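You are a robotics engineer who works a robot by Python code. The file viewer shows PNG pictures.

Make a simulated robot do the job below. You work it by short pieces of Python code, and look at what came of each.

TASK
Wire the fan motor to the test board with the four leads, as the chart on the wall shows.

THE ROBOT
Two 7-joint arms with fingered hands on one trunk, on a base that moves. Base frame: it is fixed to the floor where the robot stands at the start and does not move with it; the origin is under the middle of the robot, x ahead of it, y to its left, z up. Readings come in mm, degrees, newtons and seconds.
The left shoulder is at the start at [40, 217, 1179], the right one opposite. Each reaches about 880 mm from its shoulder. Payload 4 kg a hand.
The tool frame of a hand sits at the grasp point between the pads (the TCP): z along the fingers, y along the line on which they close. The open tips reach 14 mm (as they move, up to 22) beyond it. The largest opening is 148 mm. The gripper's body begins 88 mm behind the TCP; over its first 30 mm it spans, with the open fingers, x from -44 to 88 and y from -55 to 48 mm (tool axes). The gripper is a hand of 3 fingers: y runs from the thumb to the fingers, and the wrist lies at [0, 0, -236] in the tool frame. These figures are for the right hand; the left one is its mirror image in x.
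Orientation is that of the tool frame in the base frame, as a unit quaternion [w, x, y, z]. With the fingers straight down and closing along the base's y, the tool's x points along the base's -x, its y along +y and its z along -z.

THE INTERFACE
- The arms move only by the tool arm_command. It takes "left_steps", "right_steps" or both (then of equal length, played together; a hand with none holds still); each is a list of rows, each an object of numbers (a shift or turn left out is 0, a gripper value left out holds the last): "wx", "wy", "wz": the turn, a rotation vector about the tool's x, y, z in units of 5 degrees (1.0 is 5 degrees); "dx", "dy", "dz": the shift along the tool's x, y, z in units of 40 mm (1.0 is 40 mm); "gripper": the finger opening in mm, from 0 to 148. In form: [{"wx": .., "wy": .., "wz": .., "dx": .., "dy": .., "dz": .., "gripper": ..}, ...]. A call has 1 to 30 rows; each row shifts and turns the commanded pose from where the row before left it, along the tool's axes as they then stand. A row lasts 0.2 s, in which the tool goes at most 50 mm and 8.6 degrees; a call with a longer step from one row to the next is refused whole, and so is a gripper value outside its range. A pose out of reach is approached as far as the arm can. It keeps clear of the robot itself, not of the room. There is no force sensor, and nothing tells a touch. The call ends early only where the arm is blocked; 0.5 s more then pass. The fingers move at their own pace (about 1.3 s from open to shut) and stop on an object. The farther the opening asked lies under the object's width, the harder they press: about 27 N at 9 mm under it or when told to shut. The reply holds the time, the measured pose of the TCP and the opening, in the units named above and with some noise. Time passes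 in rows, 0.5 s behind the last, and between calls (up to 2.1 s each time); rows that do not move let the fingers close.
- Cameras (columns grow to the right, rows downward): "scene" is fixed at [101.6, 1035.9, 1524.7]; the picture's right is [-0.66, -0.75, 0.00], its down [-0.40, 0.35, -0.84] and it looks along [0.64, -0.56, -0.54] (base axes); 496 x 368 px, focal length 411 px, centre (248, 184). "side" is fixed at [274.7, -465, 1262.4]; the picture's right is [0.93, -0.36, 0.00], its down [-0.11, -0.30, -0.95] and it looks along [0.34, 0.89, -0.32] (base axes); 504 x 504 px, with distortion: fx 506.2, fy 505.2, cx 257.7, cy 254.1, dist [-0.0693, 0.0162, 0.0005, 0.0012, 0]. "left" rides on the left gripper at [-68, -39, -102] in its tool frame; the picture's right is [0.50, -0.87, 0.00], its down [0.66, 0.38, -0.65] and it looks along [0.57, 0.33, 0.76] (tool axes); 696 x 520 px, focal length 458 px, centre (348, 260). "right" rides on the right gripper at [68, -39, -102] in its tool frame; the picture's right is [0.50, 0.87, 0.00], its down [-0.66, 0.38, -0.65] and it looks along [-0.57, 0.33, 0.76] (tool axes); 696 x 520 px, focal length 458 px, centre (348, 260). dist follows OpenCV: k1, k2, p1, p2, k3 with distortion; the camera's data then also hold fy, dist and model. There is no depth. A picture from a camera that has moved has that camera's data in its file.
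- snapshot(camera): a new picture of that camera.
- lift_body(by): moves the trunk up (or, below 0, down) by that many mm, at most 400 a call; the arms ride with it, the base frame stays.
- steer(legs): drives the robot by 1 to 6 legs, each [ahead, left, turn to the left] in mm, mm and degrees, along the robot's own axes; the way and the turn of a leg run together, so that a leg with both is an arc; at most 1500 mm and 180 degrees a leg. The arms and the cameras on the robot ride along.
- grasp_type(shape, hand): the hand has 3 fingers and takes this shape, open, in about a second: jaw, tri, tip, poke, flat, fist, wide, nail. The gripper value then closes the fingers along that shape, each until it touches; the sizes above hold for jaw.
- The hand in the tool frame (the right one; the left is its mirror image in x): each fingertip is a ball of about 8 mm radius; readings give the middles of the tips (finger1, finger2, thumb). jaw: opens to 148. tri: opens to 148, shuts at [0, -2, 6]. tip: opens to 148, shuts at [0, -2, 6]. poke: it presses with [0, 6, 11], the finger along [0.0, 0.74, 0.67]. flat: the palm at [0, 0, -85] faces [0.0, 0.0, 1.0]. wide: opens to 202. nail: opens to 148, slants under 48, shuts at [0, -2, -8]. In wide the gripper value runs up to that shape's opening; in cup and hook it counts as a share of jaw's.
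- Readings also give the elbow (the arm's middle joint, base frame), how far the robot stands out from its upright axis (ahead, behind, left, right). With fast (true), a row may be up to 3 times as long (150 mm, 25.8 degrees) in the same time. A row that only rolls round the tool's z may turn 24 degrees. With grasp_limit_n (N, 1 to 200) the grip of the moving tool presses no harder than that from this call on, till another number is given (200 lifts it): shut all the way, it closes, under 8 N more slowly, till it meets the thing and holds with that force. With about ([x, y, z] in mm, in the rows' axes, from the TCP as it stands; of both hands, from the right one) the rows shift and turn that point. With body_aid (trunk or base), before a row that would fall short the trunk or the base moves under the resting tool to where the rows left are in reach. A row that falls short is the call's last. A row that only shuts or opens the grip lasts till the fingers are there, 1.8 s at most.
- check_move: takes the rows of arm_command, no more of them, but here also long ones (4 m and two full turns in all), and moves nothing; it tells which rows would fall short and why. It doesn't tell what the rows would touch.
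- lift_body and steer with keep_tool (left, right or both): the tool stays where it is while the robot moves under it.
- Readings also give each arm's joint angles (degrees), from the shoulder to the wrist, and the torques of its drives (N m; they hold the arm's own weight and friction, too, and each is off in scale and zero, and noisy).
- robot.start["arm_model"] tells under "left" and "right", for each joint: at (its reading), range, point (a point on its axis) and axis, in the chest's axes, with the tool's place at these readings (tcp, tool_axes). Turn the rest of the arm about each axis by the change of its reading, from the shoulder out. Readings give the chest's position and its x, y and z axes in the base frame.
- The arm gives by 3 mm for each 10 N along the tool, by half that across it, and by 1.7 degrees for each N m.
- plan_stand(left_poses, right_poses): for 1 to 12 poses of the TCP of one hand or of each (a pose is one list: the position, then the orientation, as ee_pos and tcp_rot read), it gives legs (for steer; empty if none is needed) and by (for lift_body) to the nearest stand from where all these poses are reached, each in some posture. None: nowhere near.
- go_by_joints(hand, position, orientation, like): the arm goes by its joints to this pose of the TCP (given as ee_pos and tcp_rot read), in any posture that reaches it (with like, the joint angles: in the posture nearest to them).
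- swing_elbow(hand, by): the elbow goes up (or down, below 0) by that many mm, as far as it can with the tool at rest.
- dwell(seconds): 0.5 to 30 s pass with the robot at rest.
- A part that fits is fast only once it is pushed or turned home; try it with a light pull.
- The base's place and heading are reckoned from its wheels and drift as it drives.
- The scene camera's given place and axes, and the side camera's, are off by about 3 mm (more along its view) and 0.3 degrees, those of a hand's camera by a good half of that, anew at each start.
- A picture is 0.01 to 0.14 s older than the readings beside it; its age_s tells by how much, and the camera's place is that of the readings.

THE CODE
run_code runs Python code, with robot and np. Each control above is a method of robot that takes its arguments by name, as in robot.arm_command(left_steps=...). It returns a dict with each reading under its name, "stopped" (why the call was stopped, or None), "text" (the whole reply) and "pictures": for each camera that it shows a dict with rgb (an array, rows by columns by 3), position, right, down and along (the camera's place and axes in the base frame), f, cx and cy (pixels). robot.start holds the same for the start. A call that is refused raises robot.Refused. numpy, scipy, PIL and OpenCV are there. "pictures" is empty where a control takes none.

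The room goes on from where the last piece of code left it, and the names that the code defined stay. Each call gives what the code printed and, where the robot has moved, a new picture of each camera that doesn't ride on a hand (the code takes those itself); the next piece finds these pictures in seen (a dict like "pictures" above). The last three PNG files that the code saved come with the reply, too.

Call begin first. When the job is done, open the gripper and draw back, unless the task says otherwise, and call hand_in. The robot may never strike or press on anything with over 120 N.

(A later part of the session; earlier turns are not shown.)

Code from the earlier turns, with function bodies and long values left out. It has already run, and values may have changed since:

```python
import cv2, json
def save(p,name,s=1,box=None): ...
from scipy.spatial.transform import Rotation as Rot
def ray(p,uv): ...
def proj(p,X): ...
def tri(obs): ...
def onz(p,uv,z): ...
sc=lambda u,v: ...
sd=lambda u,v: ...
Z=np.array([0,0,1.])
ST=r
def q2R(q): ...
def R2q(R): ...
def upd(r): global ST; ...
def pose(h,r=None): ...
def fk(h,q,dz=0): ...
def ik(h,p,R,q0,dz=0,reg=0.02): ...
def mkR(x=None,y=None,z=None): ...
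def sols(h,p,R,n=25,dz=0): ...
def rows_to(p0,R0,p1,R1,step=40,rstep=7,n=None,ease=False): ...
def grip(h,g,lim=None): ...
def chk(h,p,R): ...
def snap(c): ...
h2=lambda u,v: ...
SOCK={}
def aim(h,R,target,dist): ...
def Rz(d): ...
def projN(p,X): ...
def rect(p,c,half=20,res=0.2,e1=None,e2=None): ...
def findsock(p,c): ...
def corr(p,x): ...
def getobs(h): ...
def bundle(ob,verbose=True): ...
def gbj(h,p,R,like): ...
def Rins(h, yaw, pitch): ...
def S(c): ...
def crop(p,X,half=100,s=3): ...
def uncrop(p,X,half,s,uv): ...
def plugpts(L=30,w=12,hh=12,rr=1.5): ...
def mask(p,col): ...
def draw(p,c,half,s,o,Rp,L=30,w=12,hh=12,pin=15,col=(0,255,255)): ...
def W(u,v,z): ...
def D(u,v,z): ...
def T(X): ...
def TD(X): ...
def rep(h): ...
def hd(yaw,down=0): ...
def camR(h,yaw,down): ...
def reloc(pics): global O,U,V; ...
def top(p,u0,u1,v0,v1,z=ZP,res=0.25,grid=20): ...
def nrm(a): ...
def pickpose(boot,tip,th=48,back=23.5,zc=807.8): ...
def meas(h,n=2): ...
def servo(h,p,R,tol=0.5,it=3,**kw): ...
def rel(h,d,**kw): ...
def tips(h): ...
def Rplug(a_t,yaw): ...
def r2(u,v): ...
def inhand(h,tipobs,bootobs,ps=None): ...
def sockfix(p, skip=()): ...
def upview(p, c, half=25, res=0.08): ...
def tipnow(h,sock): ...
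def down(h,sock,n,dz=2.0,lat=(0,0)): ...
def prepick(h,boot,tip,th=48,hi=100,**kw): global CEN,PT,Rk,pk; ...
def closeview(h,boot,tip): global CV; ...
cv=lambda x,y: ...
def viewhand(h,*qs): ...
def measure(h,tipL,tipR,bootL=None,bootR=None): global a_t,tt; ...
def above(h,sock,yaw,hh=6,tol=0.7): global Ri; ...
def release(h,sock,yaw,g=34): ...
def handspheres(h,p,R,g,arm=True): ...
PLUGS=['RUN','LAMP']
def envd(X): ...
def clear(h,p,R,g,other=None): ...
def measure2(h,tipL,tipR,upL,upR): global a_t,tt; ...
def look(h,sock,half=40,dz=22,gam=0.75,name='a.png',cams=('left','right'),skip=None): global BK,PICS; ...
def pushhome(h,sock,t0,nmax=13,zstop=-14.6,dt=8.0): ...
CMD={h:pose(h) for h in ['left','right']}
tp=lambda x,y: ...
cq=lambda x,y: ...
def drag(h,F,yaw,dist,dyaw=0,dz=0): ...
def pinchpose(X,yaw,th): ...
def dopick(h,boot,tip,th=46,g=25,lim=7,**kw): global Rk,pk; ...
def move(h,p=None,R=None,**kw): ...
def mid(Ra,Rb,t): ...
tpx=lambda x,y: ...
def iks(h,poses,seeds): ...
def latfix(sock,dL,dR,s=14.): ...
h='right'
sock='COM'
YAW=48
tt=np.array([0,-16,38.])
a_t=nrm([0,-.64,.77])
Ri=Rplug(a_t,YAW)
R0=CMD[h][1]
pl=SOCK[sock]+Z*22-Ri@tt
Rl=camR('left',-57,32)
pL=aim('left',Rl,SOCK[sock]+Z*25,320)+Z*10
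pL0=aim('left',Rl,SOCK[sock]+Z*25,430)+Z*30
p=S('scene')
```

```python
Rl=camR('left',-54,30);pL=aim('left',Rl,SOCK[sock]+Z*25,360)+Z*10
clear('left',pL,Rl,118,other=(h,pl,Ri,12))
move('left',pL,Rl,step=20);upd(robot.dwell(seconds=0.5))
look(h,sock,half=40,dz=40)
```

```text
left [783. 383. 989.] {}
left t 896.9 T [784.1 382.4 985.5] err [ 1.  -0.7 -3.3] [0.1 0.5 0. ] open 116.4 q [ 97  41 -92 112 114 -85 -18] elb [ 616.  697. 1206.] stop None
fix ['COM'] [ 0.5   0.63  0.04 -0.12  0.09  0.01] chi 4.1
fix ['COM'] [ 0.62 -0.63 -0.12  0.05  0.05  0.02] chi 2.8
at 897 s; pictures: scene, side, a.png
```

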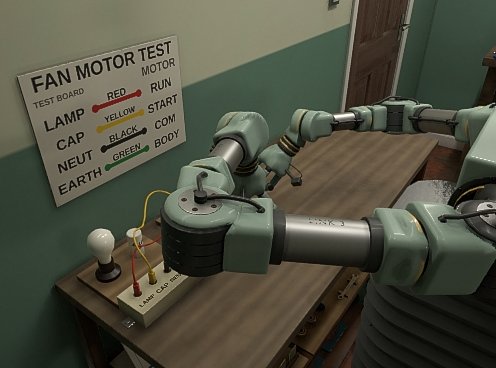

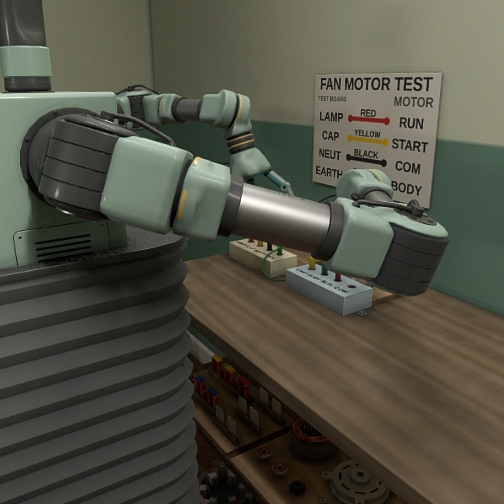

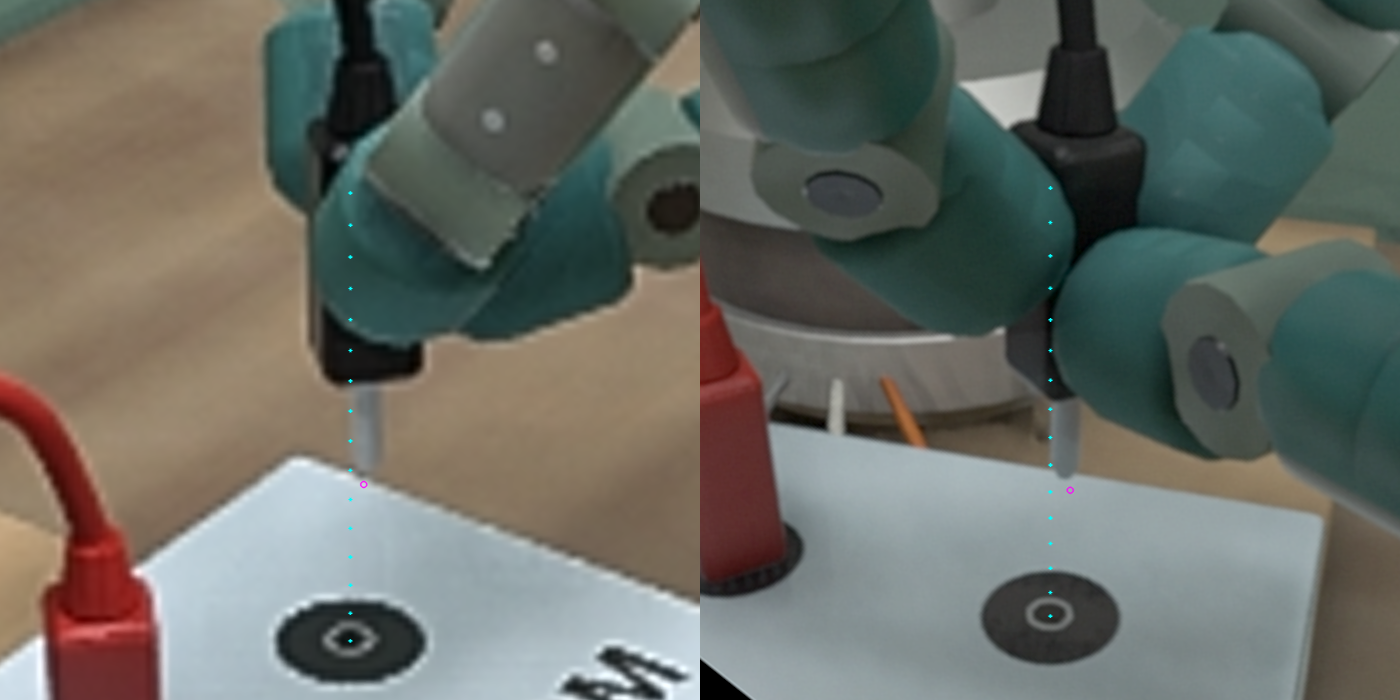

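```python
measure2(h,(369,474),(1064,477),(361,66),(1079,50))
above(h,sock,YAW,hh=5);print(ST[h+'_fingertips'])
look(h,sock,half=25,dz=14)
```

```text
tip [901.64 215.93 867.23] [0.23 0.23] [  1.03 -14.79  36.04] axis [  3.84 -64.91  75.97] tilt [ -2.02   0.85 -57.26]
servo right 2 res [-0.87  1.08 -0.9 ] [0.3  0.02 0.04] q [ 68  33 -76  95  79 -62  28] elb [ 619. -130. 1063.]
[[12.0, 5.0, 5.5], [-11.1, 5.6, 4.4], [0.3, -6.8, 4.4]]
no sockets
no sockets
at 906 s; pictures: scene, side, a.png
```

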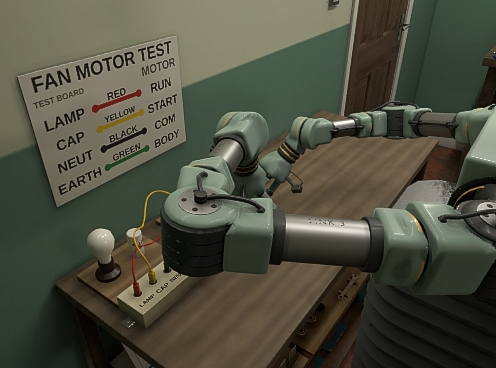

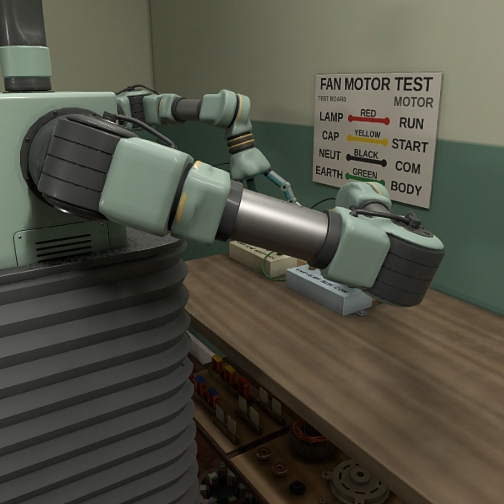

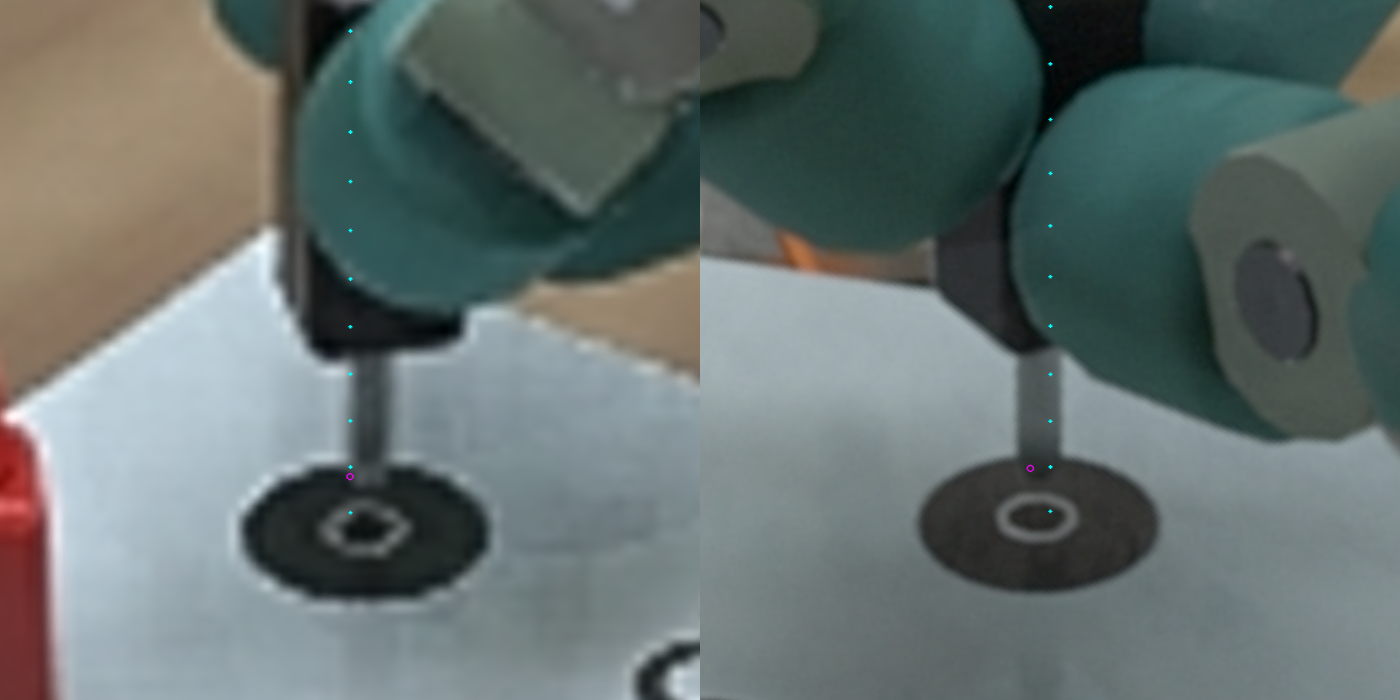

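```python
x=latfix(sock,-4,-1)
t0=ST[h+'_joint torques'][0];print(ST[h+'_joint torques'],tipnow(h,sock))
down(h,sock,4,1.8,lat=x)
look(h,sock,half=25,dz=14)
```

```text
[array([-0.81, -0.59]), array([ 0.29, -0.96])] [0.25 0.15]
[15.65, -0.15, 6.94, 2.42, -0.19, 0.42, -0.09] [-0.89  1.28  4.2 ]
[-1.69 -0.9   3.1 ] cmd [-0.93  1.05  1.52] [15.21, -0.62, 6.8, 2.35, -0.32, 0.54, -0.12] [[12.0, 5.0, 5.5], [-11.1, 5.6, 4.4], [0.3, -6.8, 4.4]]
[-0.47  0.87  2.2 ] cmd [-0.87  1.09 -0.28] [15.37, -0.82, 6.99, 2.21, -0.33, 0.53, -0.09] [[12.0, 5.0, 5.5], [-11.1, 5.6, 4.4], [0.3, -6.8, 4.4]]
[-0.6   0.29  0.2 ] cmd [-0.81  1.12 -2.08] [14.93, -0.73, 6.85, 2.28, -0.32, 0.5, -0.11] [[12.0, 5.0, 5.5], [-11.1, 5.6, 4.4], [0.3, -6.8, 4.4]]
[ 0.56  0.32 -3.07] cmd [-0.74  1.16 -3.88] [14.17, -0.41, 6.19, 2.07, -0.21, 0.31, -0.1] [[12.0, 5.0, 5.5], [-11.1, 5.6, 4.4], [0.3, -6.8, 4.4]]
no sockets
no sockets
at 909 s; pictures: scene, side, a.png
```

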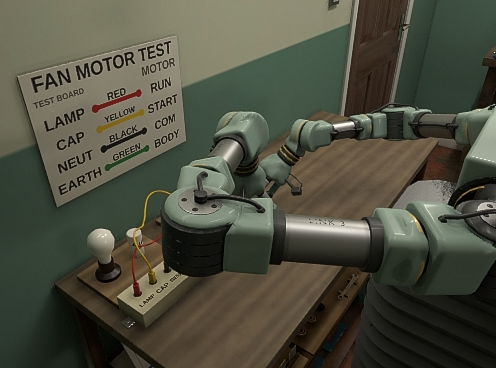

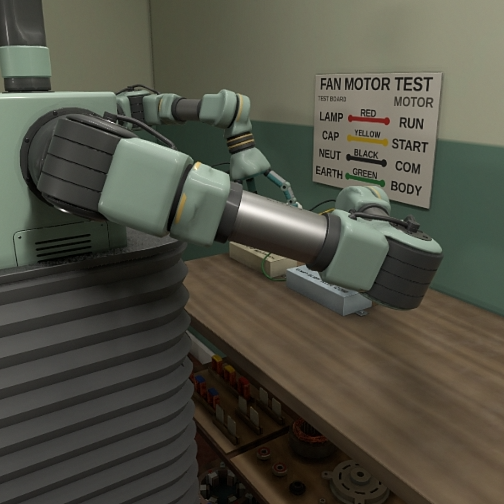

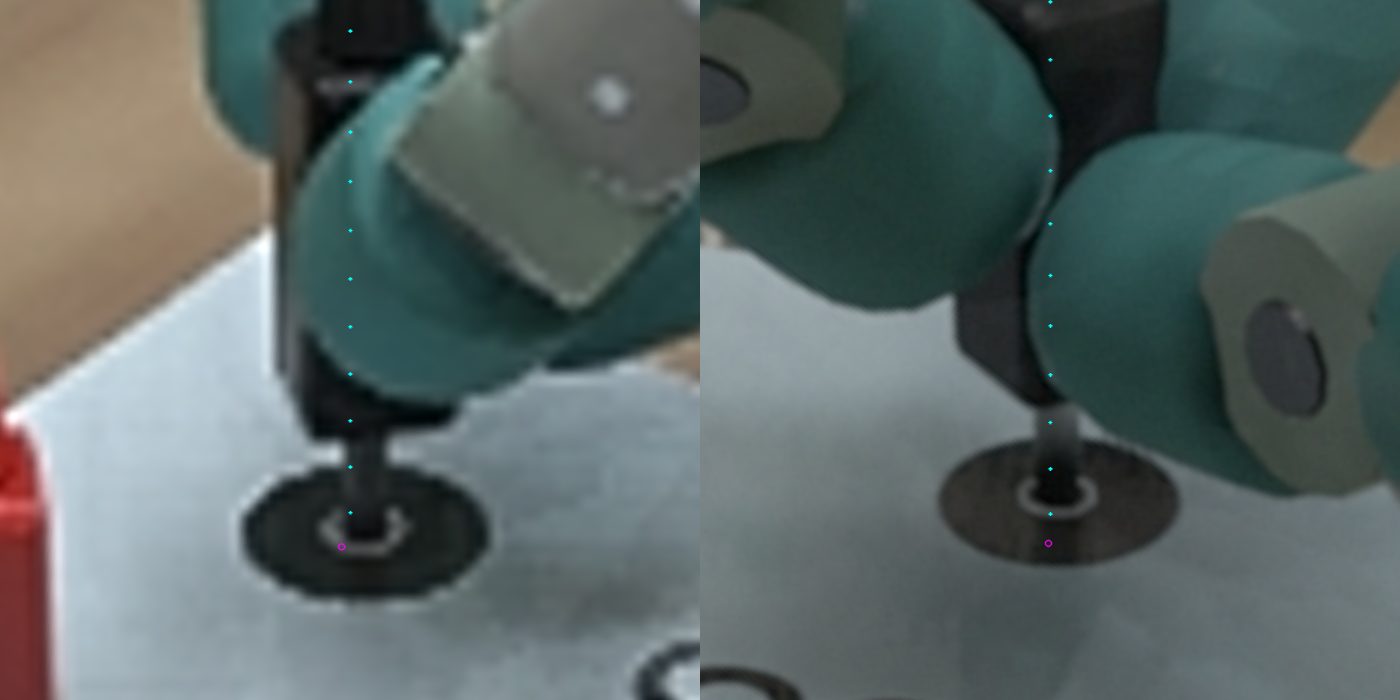

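```python
down(h,sock,1,1.5)
grip(h,0,20);upd(robot.dwell(seconds=0.5))
pushhome(h,sock,t0)
look(h,sock,half=28,dz=16)
```

```text
[ 0.73  0.18 -3.57] cmd [-0.74  1.16 -5.38] [13.92, 0.25, 6.03, 1.83, -0.06, 0.3, -0.13] [[12.0, 5.0, 5.5], [-11.1, 5.6, 4.4], [0.3, -6.8, 4.4]]
right open 7.2 [[10.8, 5.1, 4.9], [-10.1, 4.5, 5.1], [-0.2, -3.7, 3.7]]
[-0.48  1.18 -4.57] cmd [-0.74  1.16 -7.38] [13.93, 0.2, 5.71, 1.68, -0.21, 0.24, -0.14] [[10.8, 5.1, 4.9], [-10.1, 4.5, 5.1], [-0.1, -3.8, 4.2]]
[-0.61  0.35 -6.06] cmd [-0.74  1.16 -9.38] [12.74, -0.6, 5.03, 2.06, -0.24, 0.15, -0.1] [[11.4, 5.1, 4.4], [-10.1, 4.5, 5.1], [-0.1, -3.8, 4.2]]
[-0.13  0.68 -8.5 ] cmd [ -0.74   1.16 -11.38] [13.19, -0.95, 5.2, 1.78, -0.33, 0.28, -0.1] [[11.4, 5.1, 4.4], [-10.1, 4.5, 5.1], [-0.6, -5.3, 4.1]]
[-0.34  0.69 -8.96] cmd [ -0.74   1.16 -13.38] [12.72, -0.06, 4.77, 2.24, -0.23, 0.12, -0.13] [[11.4, 5.1, 4.4], [-10.1, 4.5, 5.1], [-0.6, -5.3, 4.1]]
[-0.12  1.54 -9.43] cmd [ -0.74   1.16 -15.38] [11.69, -0.07, 4.07, 1.66, -0.1, -0.07, -0.1] [[11.4, 5.1, 4.4], [-10.3, 4.4, 4.9], [-0.6, -5.3, 4.1]]
[  0.02  -0.03 -10.12] cmd [ -0.74   1.16 -17.38] [10.69, -0.15, 3.43, 1.33, -0.06, -0.23, -0.14] [[11.4, 5.1, 4.4], [-10.3, 4.4, 4.9], [0.1, -3.8, 3.1]]
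[  0.11   0.32 -12.9 ] cmd [ -0.74   1.16 -19.38] [9.67, -0.15, 2.38, 1.04, -0.08, -0.51, -0.13] [[11.0, 6.5, 4.2], [-10.3, 4.4, 4.9], [0.1, -3.8, 3.1]]
[  0.37   0.52 -15.03] cmd [ -0.74   1.16 -21.38] [10.4, -0.28, 2.95, 1.07, -0.14, -0.5, -0.04] [[11.0, 6.5, 4.2], [-10.3, 4.4, 4.9], [0.1, -3.8, 3.1]]
no sockets
no sockets
at 917 s; pictures: scene, side, a.png
```

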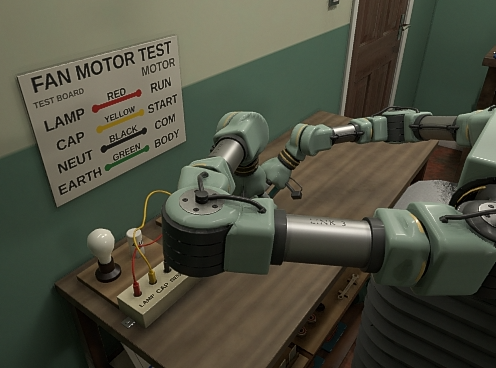

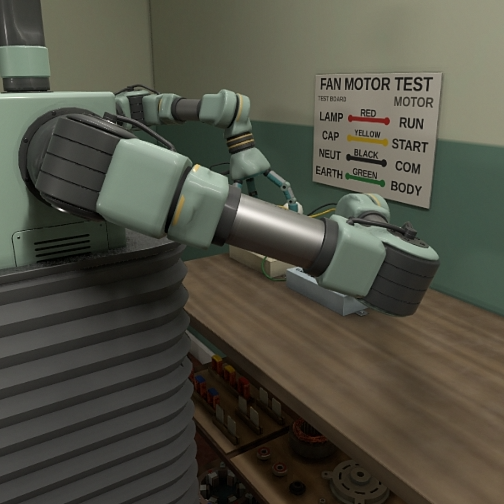

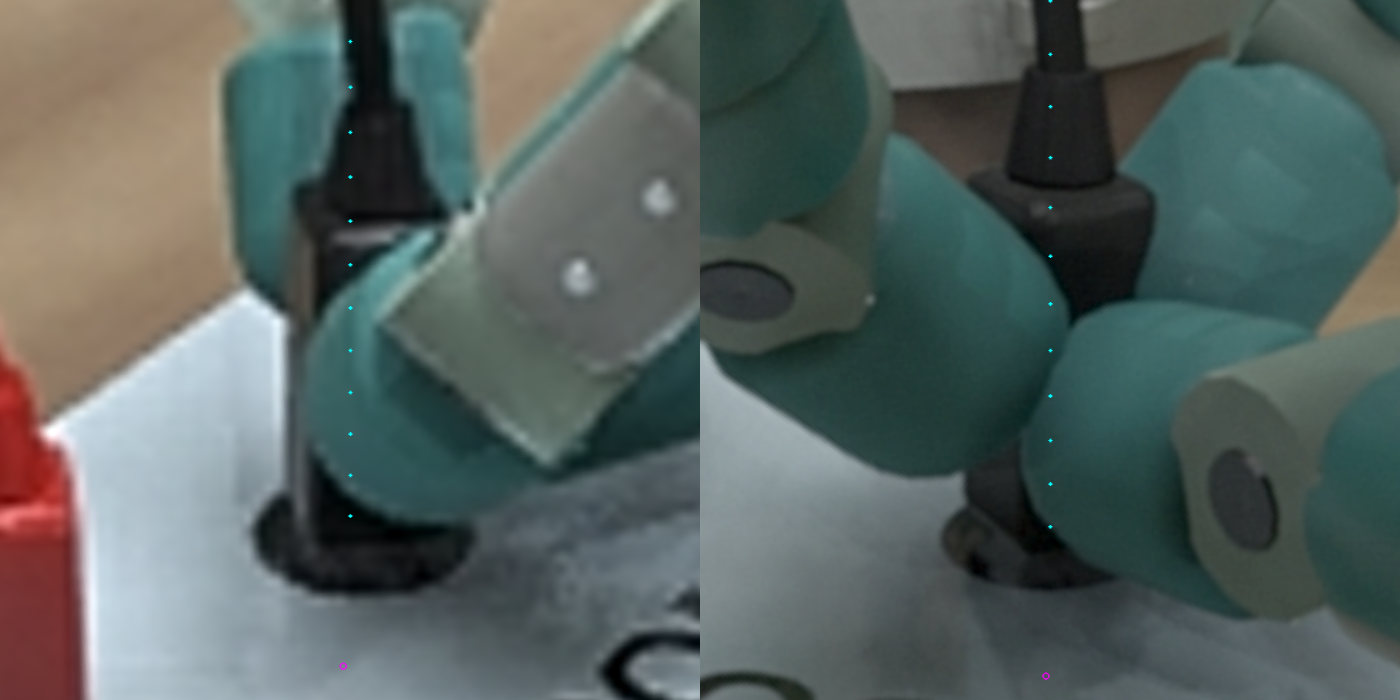

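```python
down(h,sock,3,1.5)
look(h,sock,half=28,dz=16)
```

```text
[  0.1    0.68 -17.33] cmd [ -0.74   1.16 -22.88] [11.16, -0.47, 2.72, 0.72, -0.06, -0.38, -0.18] [[11.0, 6.5, 4.2], [-10.3, 4.4, 4.9], [0.1, -3.8, 3.1]]
[  0.1    0.68 -17.53] cmd [ -0.74   1.16 -24.38] [9.57, 0.33, 2.61, 1.22, -0.14, -0.53, -0.16] [[11.0, 6.5, 4.2], [-10.3, 4.4, 4.9], [0.1, -3.8, 3.1]]
[  0.13   0.8  -17.58] cmd [ -0.74   1.16 -25.88] [8.78, 0.4, 1.29, 0.47, -0.07, -0.65, -0.14] [[11.0, 6.5, 4.2], [-10.3, 4.4, 4.9], [0.1, -3.8, 3.1]]
no sockets
no sockets
at 918 s; pictures: scene, side, a.png
```

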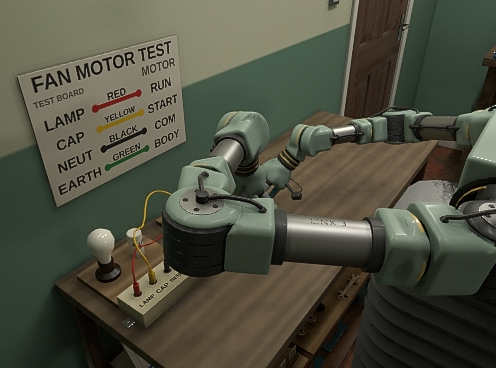

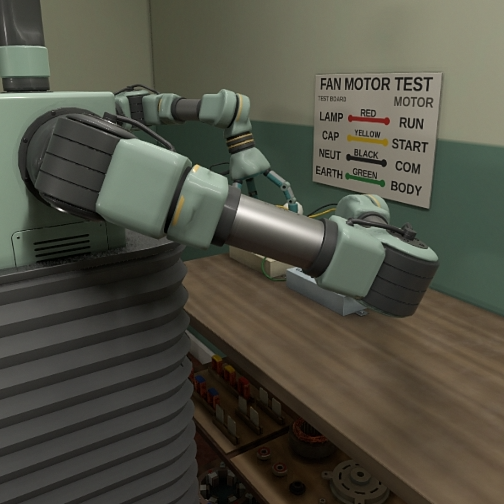

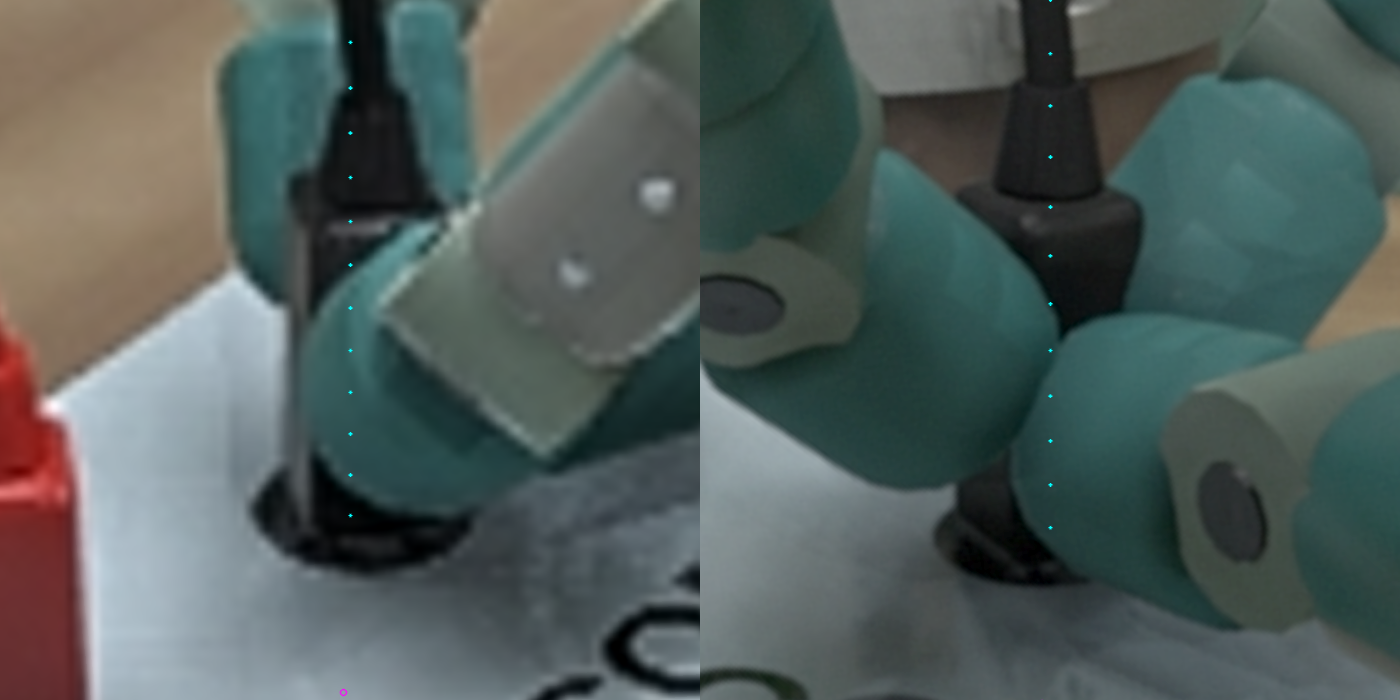

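```python
e=(pose(h)[0]-CMD[h][0])[2]
rel(h,Z*max(0,e-2),quiet=True,step=4)
grip(h,30);upd(robot.dwell(seconds=0.5))
rel(h,-hd(YAW)*20+Z*10,step=5,quiet=True)
rel(h,-hd(YAW)*28+Z*32,step=8)
PLUGS.append('COM')
grip(h,70,200);upd(robot.dwell(seconds=0.5))
look(h,sock,half=28,dz=16,skip=())
save(PICS[1]['rgb'],'b.png',1.5);save(PICS[0]['rgb'][::-1,::-1],'c.png',1.8)
```

```text
right open 30.8 [[19.0, 10.7, 4.9], [-20.2, 11.7, 5.5], [0.4, -18.9, 4.1]]
right t 924.3 T [863.1 173.7 903. ] err [ 1.3 -0.6 -0.4] [-0.  -0.1 -0.1] open 29.3 q [ 68  41 -75 105  80 -64  31] elb [ 599. -169. 1072.] stop None
right open 69.2 [[36.9, 21.3, 5.5], [-37.1, 21.3, 5.7], [0.2, -43.6, 5.7]]
no sockets
no sockets
at 926 s; pictures: scene, side, a.png, b.png, c.png
```

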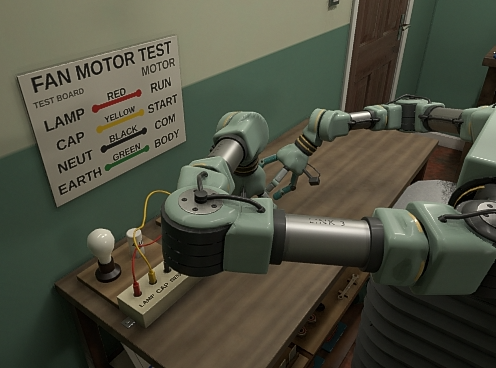

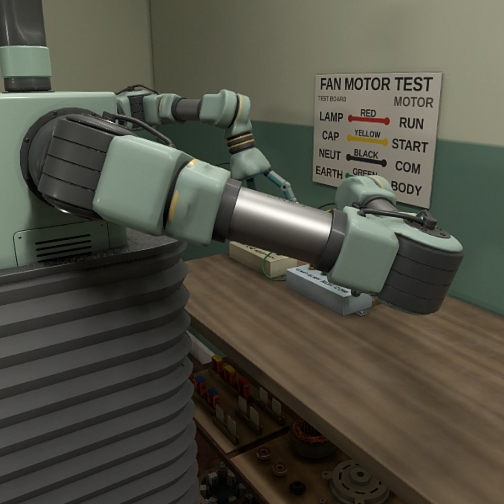

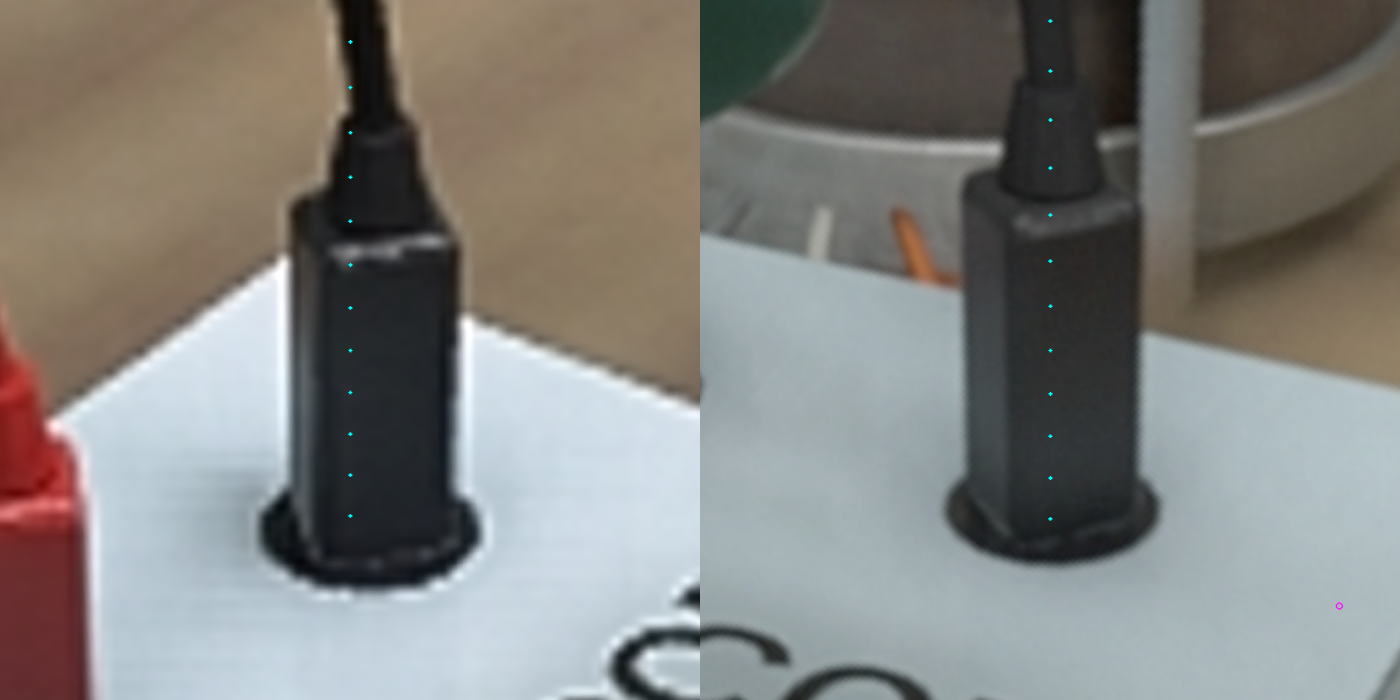

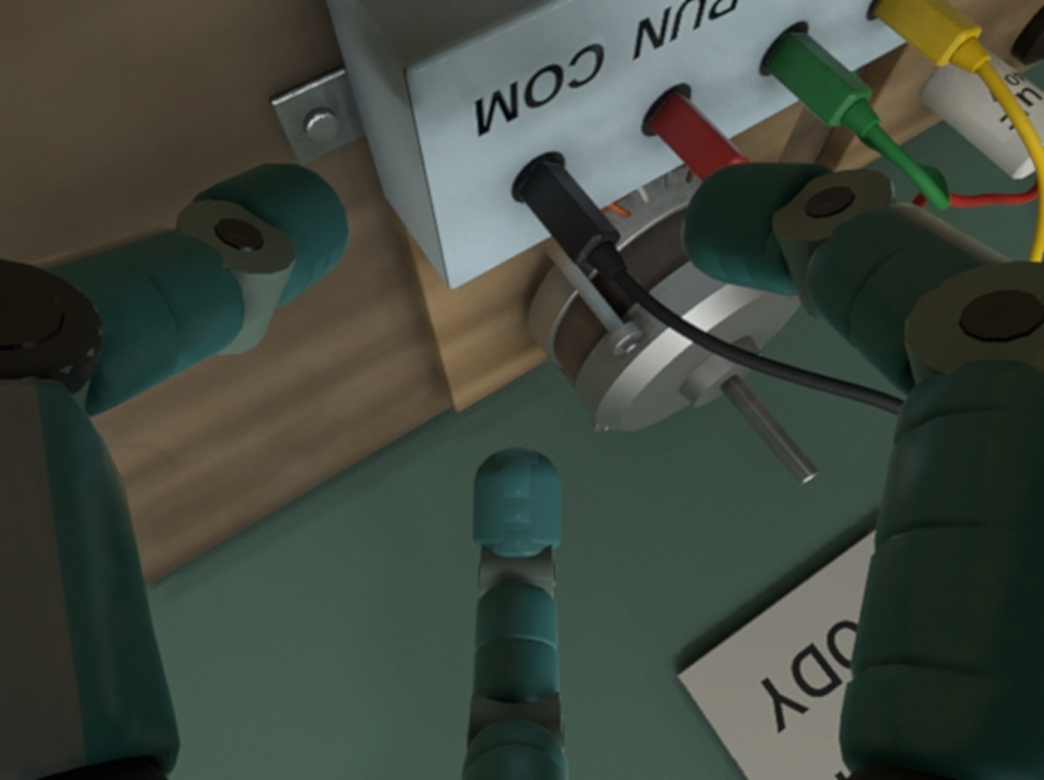

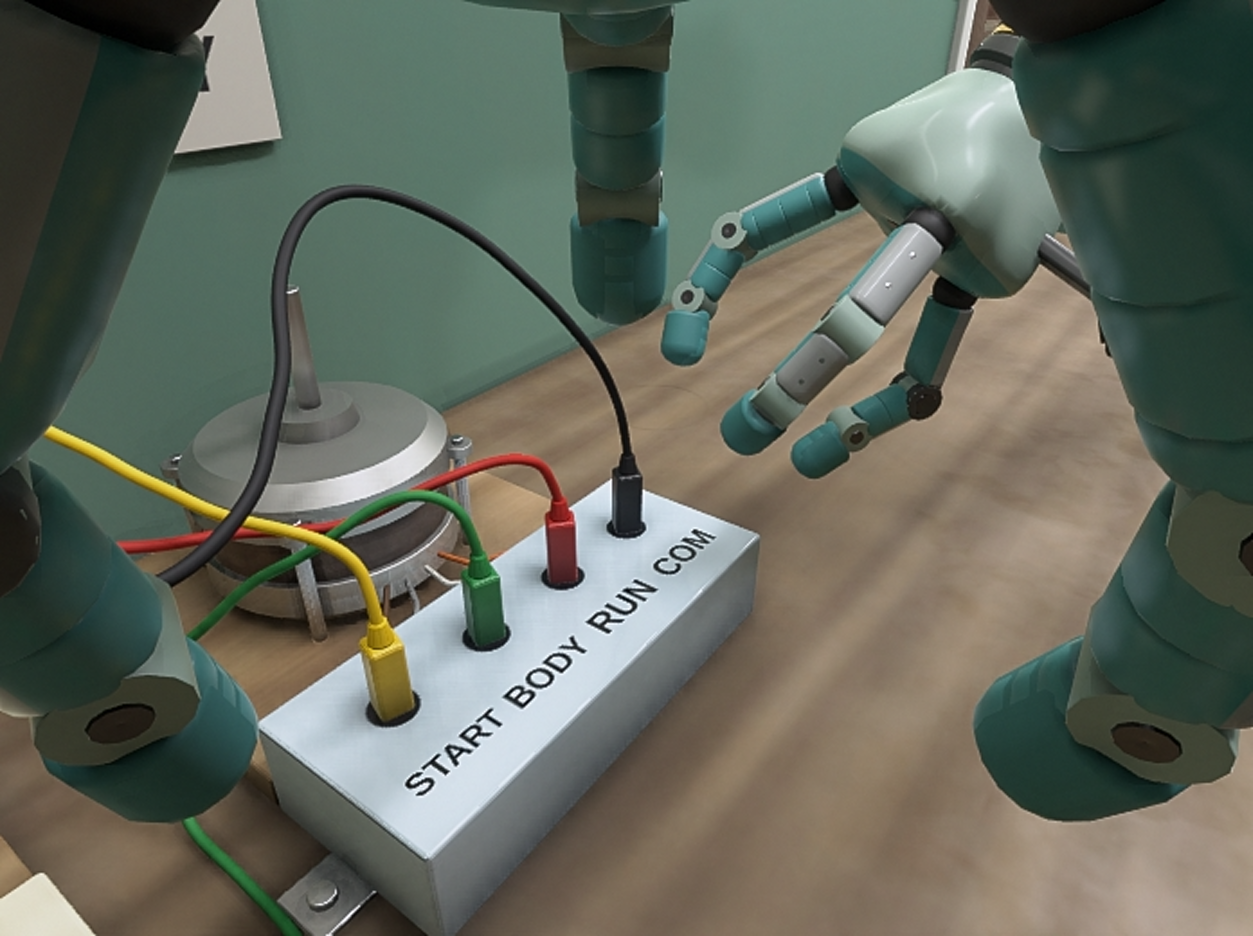

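```python
move('right',W(790,90,980),step=20)
move('right',W(740,0,1020),g=118,step=25)
def lowview(c,yaw,down,dist):
    R=camR('left',yaw,down);p=aim('left',R,c,dist);clear('left',p,R,118,other=('right',*pose('right'),118));chk('left',p,R);return p,R
c1=(SOCK['BODY']+SOCK['RUN'])/2+Z*25;c2=(SOCK['NEUT']+SOCK['CAP'])/2+Z*25
v1=lowview(c1,-15,22,290);v2=lowview(c2,-15,22,290)
```

```text
right t 927.6 T [790.1  89.8 981.1] err [ 0.1 -0.2  1.1] [ 0.  -0.2 -0.1] open 69.3 q [ 74  59 -72 123  93 -68  32] elb [ 526. -254. 1127.] stop None
right t 929.6 T [ 737.8   -0.8 1018.3] err [-2.2 -0.8 -1.7] [ 0.1 -0.1 -0.1] open 117.8 q [ 76  77 -68 127 109 -67  17] elb [ 430. -300. 1160.] stop None
left [756. 325. 923.] {}
every row is in reach
left fingertips at the last pose, as now bent (base frame): [[638.0, 430.0, 900.0], [728.0, 484.0, 945.0], [641.0, 545.0, 899.0]]
left [756. 591. 923.] {}
every row is in reach
left fingertips at the last pose, as now bent (base frame): [[578.0, 688.0, 899.0], [669.0, 743.0, 945.0], [582.0, 803.0, 899.0]]
at 930 s; pictures: scene, side
```

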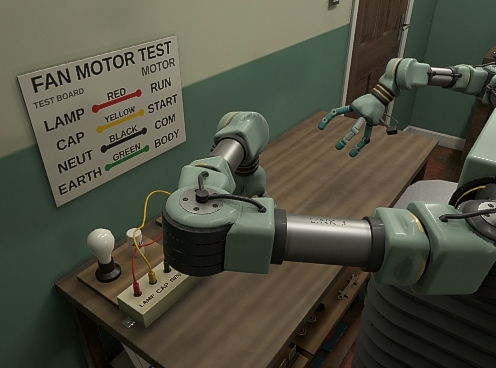

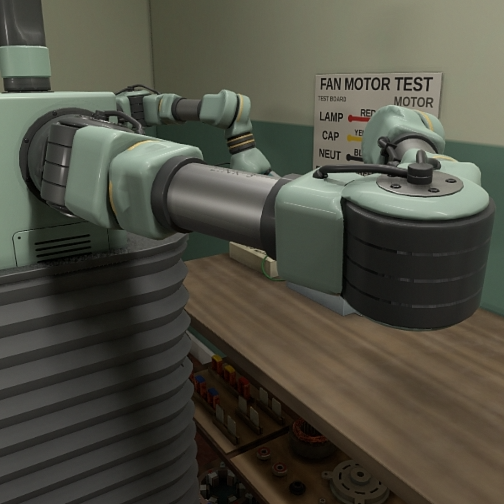

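```python
def strip(p,ns):
    out=[]
    for n in ns:
        im,back,fwd=upview(p,SOCK[n]+Z*18,30,60/600);im=im[:600,125:475].copy()
        for zz in (0,30,38):
            x,y=fwd(SOCK[n]+Z*zz);cv2.line(im,(0,int(y)),(30,int(y)),(0,255,255),1)
        cv2.putText(im,n,(5,590),cv2.FONT_HERSHEY_SIMPLEX,0.8,(255,0,255),2);out.append(im)
    return np.hstack(out)
move('left',W(745,360,975),v1[1],step=20,rstep=6)
move('left',*v1,step=20);upd(robot.dwell(seconds=0.6));p1=S('left')
move('left',v1[0]+D(-20,60,25),step=20);move('left',v2[0]+D(-20,-60,25),step=30)
move('left',*v2,step=20);upd(robot.dwell(seconds=0.6));p2=S('left')
save(strip(p1,['START','BODY','RUN','COM']),'a.png');save(strip(p2,['LAMP','CAP','NEUT','EARTH']),'b.png')
save(np.hstack([p2['rgb'][::-1,::-1],p1['rgb'][::-1,::-1]]),'c.png')
```

```text
left t 932.1 T [746.7 358.7 971.2] err [ 1.7 -1.3 -3.8] [ 0.2  0.3 -0.2] open 116.4 q [ 102   34 -103  131   92  -90   52] elb [ 631.  664. 1235.] stop None
left t 933.5 T [756.7 323.5 918.3] err [ 1.2 -1.7 -4.8] [ 0.2  0.3 -0.2] open 116.4 q [  94   28 -105  126   84  -90   55] elb [ 655.  626. 1194.] stop None
left t 935.4 T [734.4 384.3 946.5] err [-1.2 -1.  -1.6] [0.  0.4 0.2] open 116.4 q [  98   39 -105  134   87  -90   53] elb [ 619.  687. 1212.] stop None
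left t 937.1 T [736.3 532.8 944.9] err [ 0.8  2.2 -3.2] [0.  0.4 0.2] open 116.4 q [  97   66 -103  133   87  -80   21] elb [ 496.  802. 1188.] stop None
left t 938.8 T [754.  592.2 921.2] err [-1.5  1.6 -1.9] [-0.   0.3  0.3] open 116.4 q [  92   72 -102  125   86  -72    4] elb [ 457.  819. 1175.] stop None
at 939 s; pictures: scene, side, a.png, b.png, c.png
```

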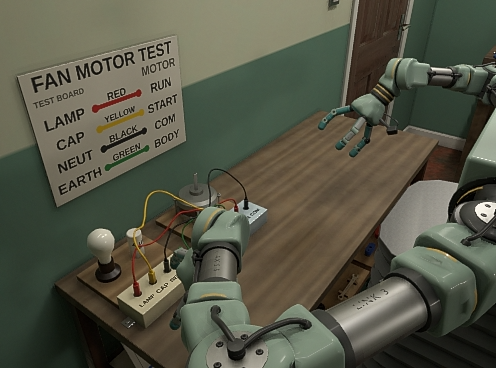

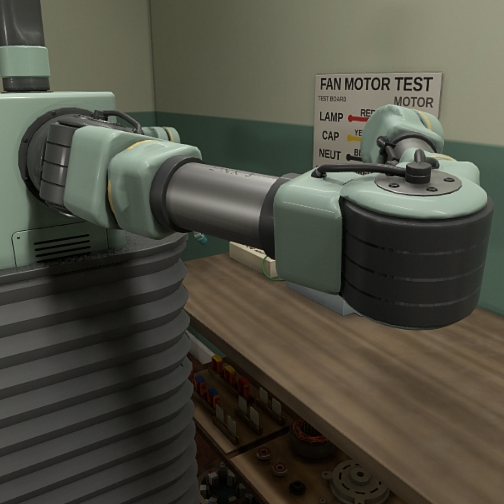

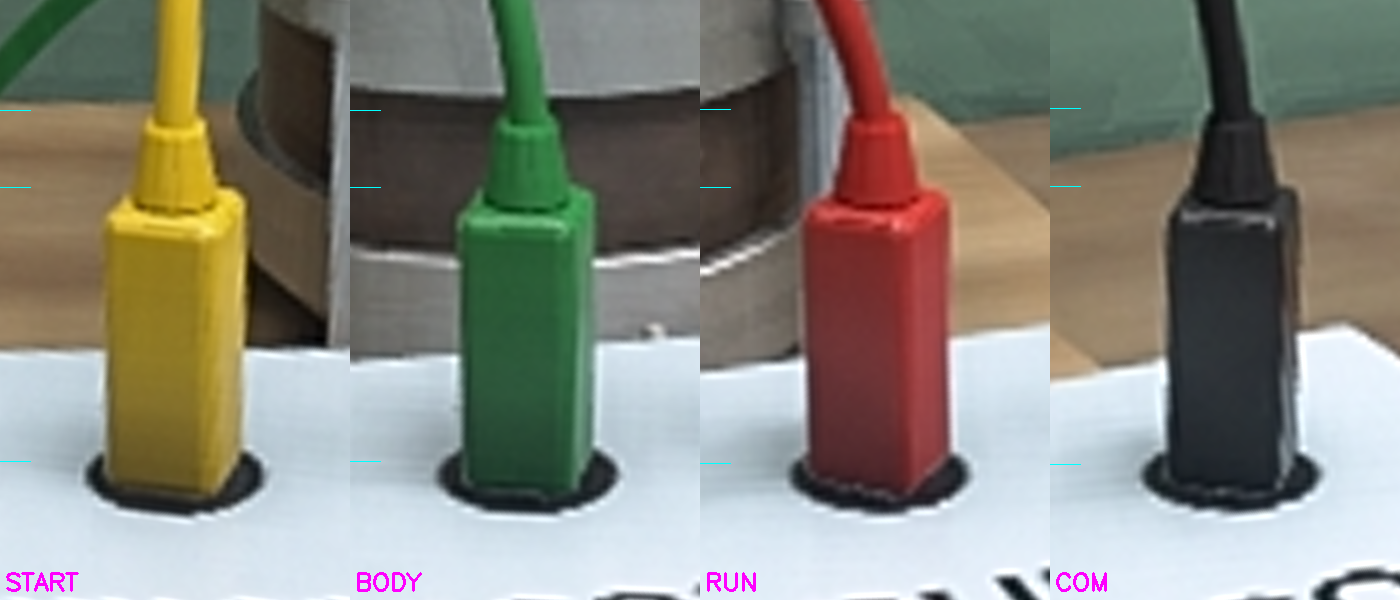

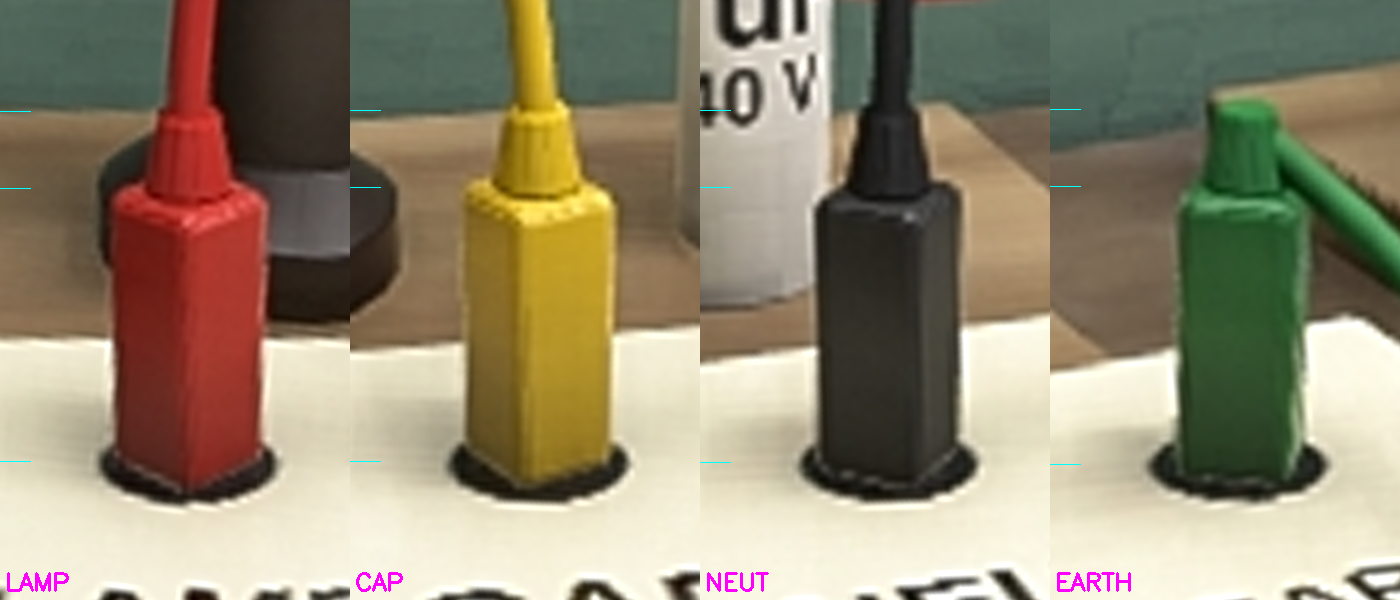

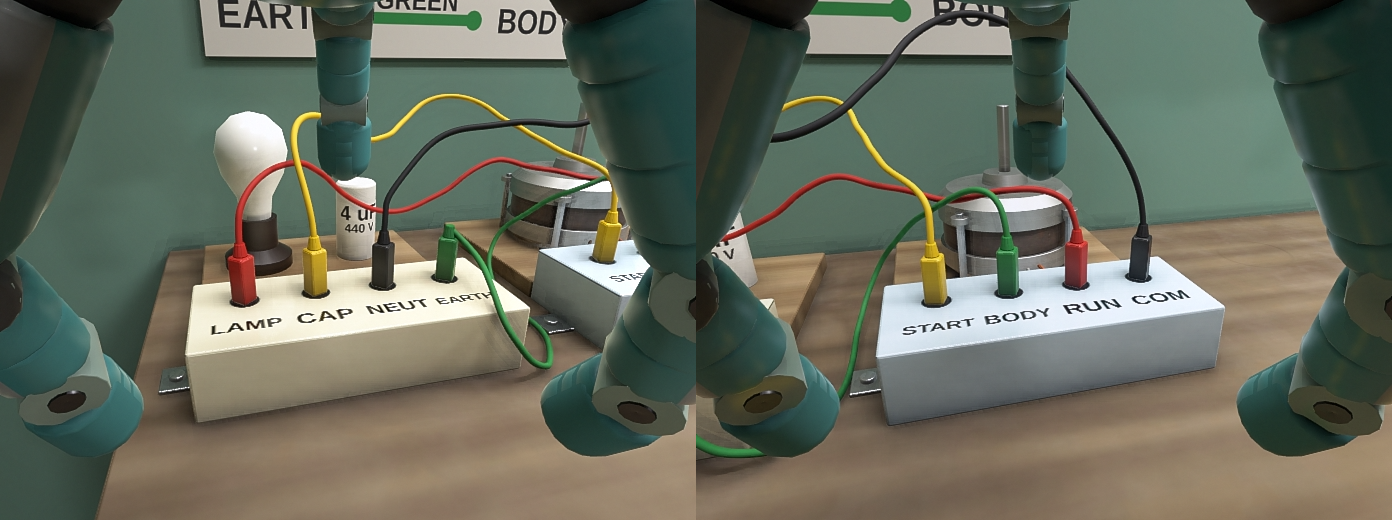

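```python
move('left',W(700,620,1020),step=25)
move('left',W(660,660,1060),step=25)
upd(robot.dwell(seconds=5))
p=S('left');save(p['rgb'][::-1,::-1],'a.png',1.8)
p=S('scene');save(p['rgb'],'b.png',2.5)
print(T(pose('left')[0]),T(pose('right')[0]),ST['left_opening'],ST['right_opening'])
```

```text
left t 941.0 T [ 701.2  621.  1017.4] err [ 1.2  1.  -2.6] [-0.   0.3  0.3] open 116.4 q [105  83 -95 132 108 -88   2] elb [ 391.  840. 1196.] stop None
left t 942.2 T [ 661.5  658.3 1057.3] err [ 1.5 -1.7 -2.7] [-0.1  0.3  0.2] open 116.4 q [110  91 -89 132 122 -98  -3] elb [ 340.  844. 1184.] stop None
[ 661.44  658.38 1057.4 ] [ 737.61    0.34 1018.4 ] 116.4 117.8
at 947 s; pictures: scene, side, a.png, b.png
```

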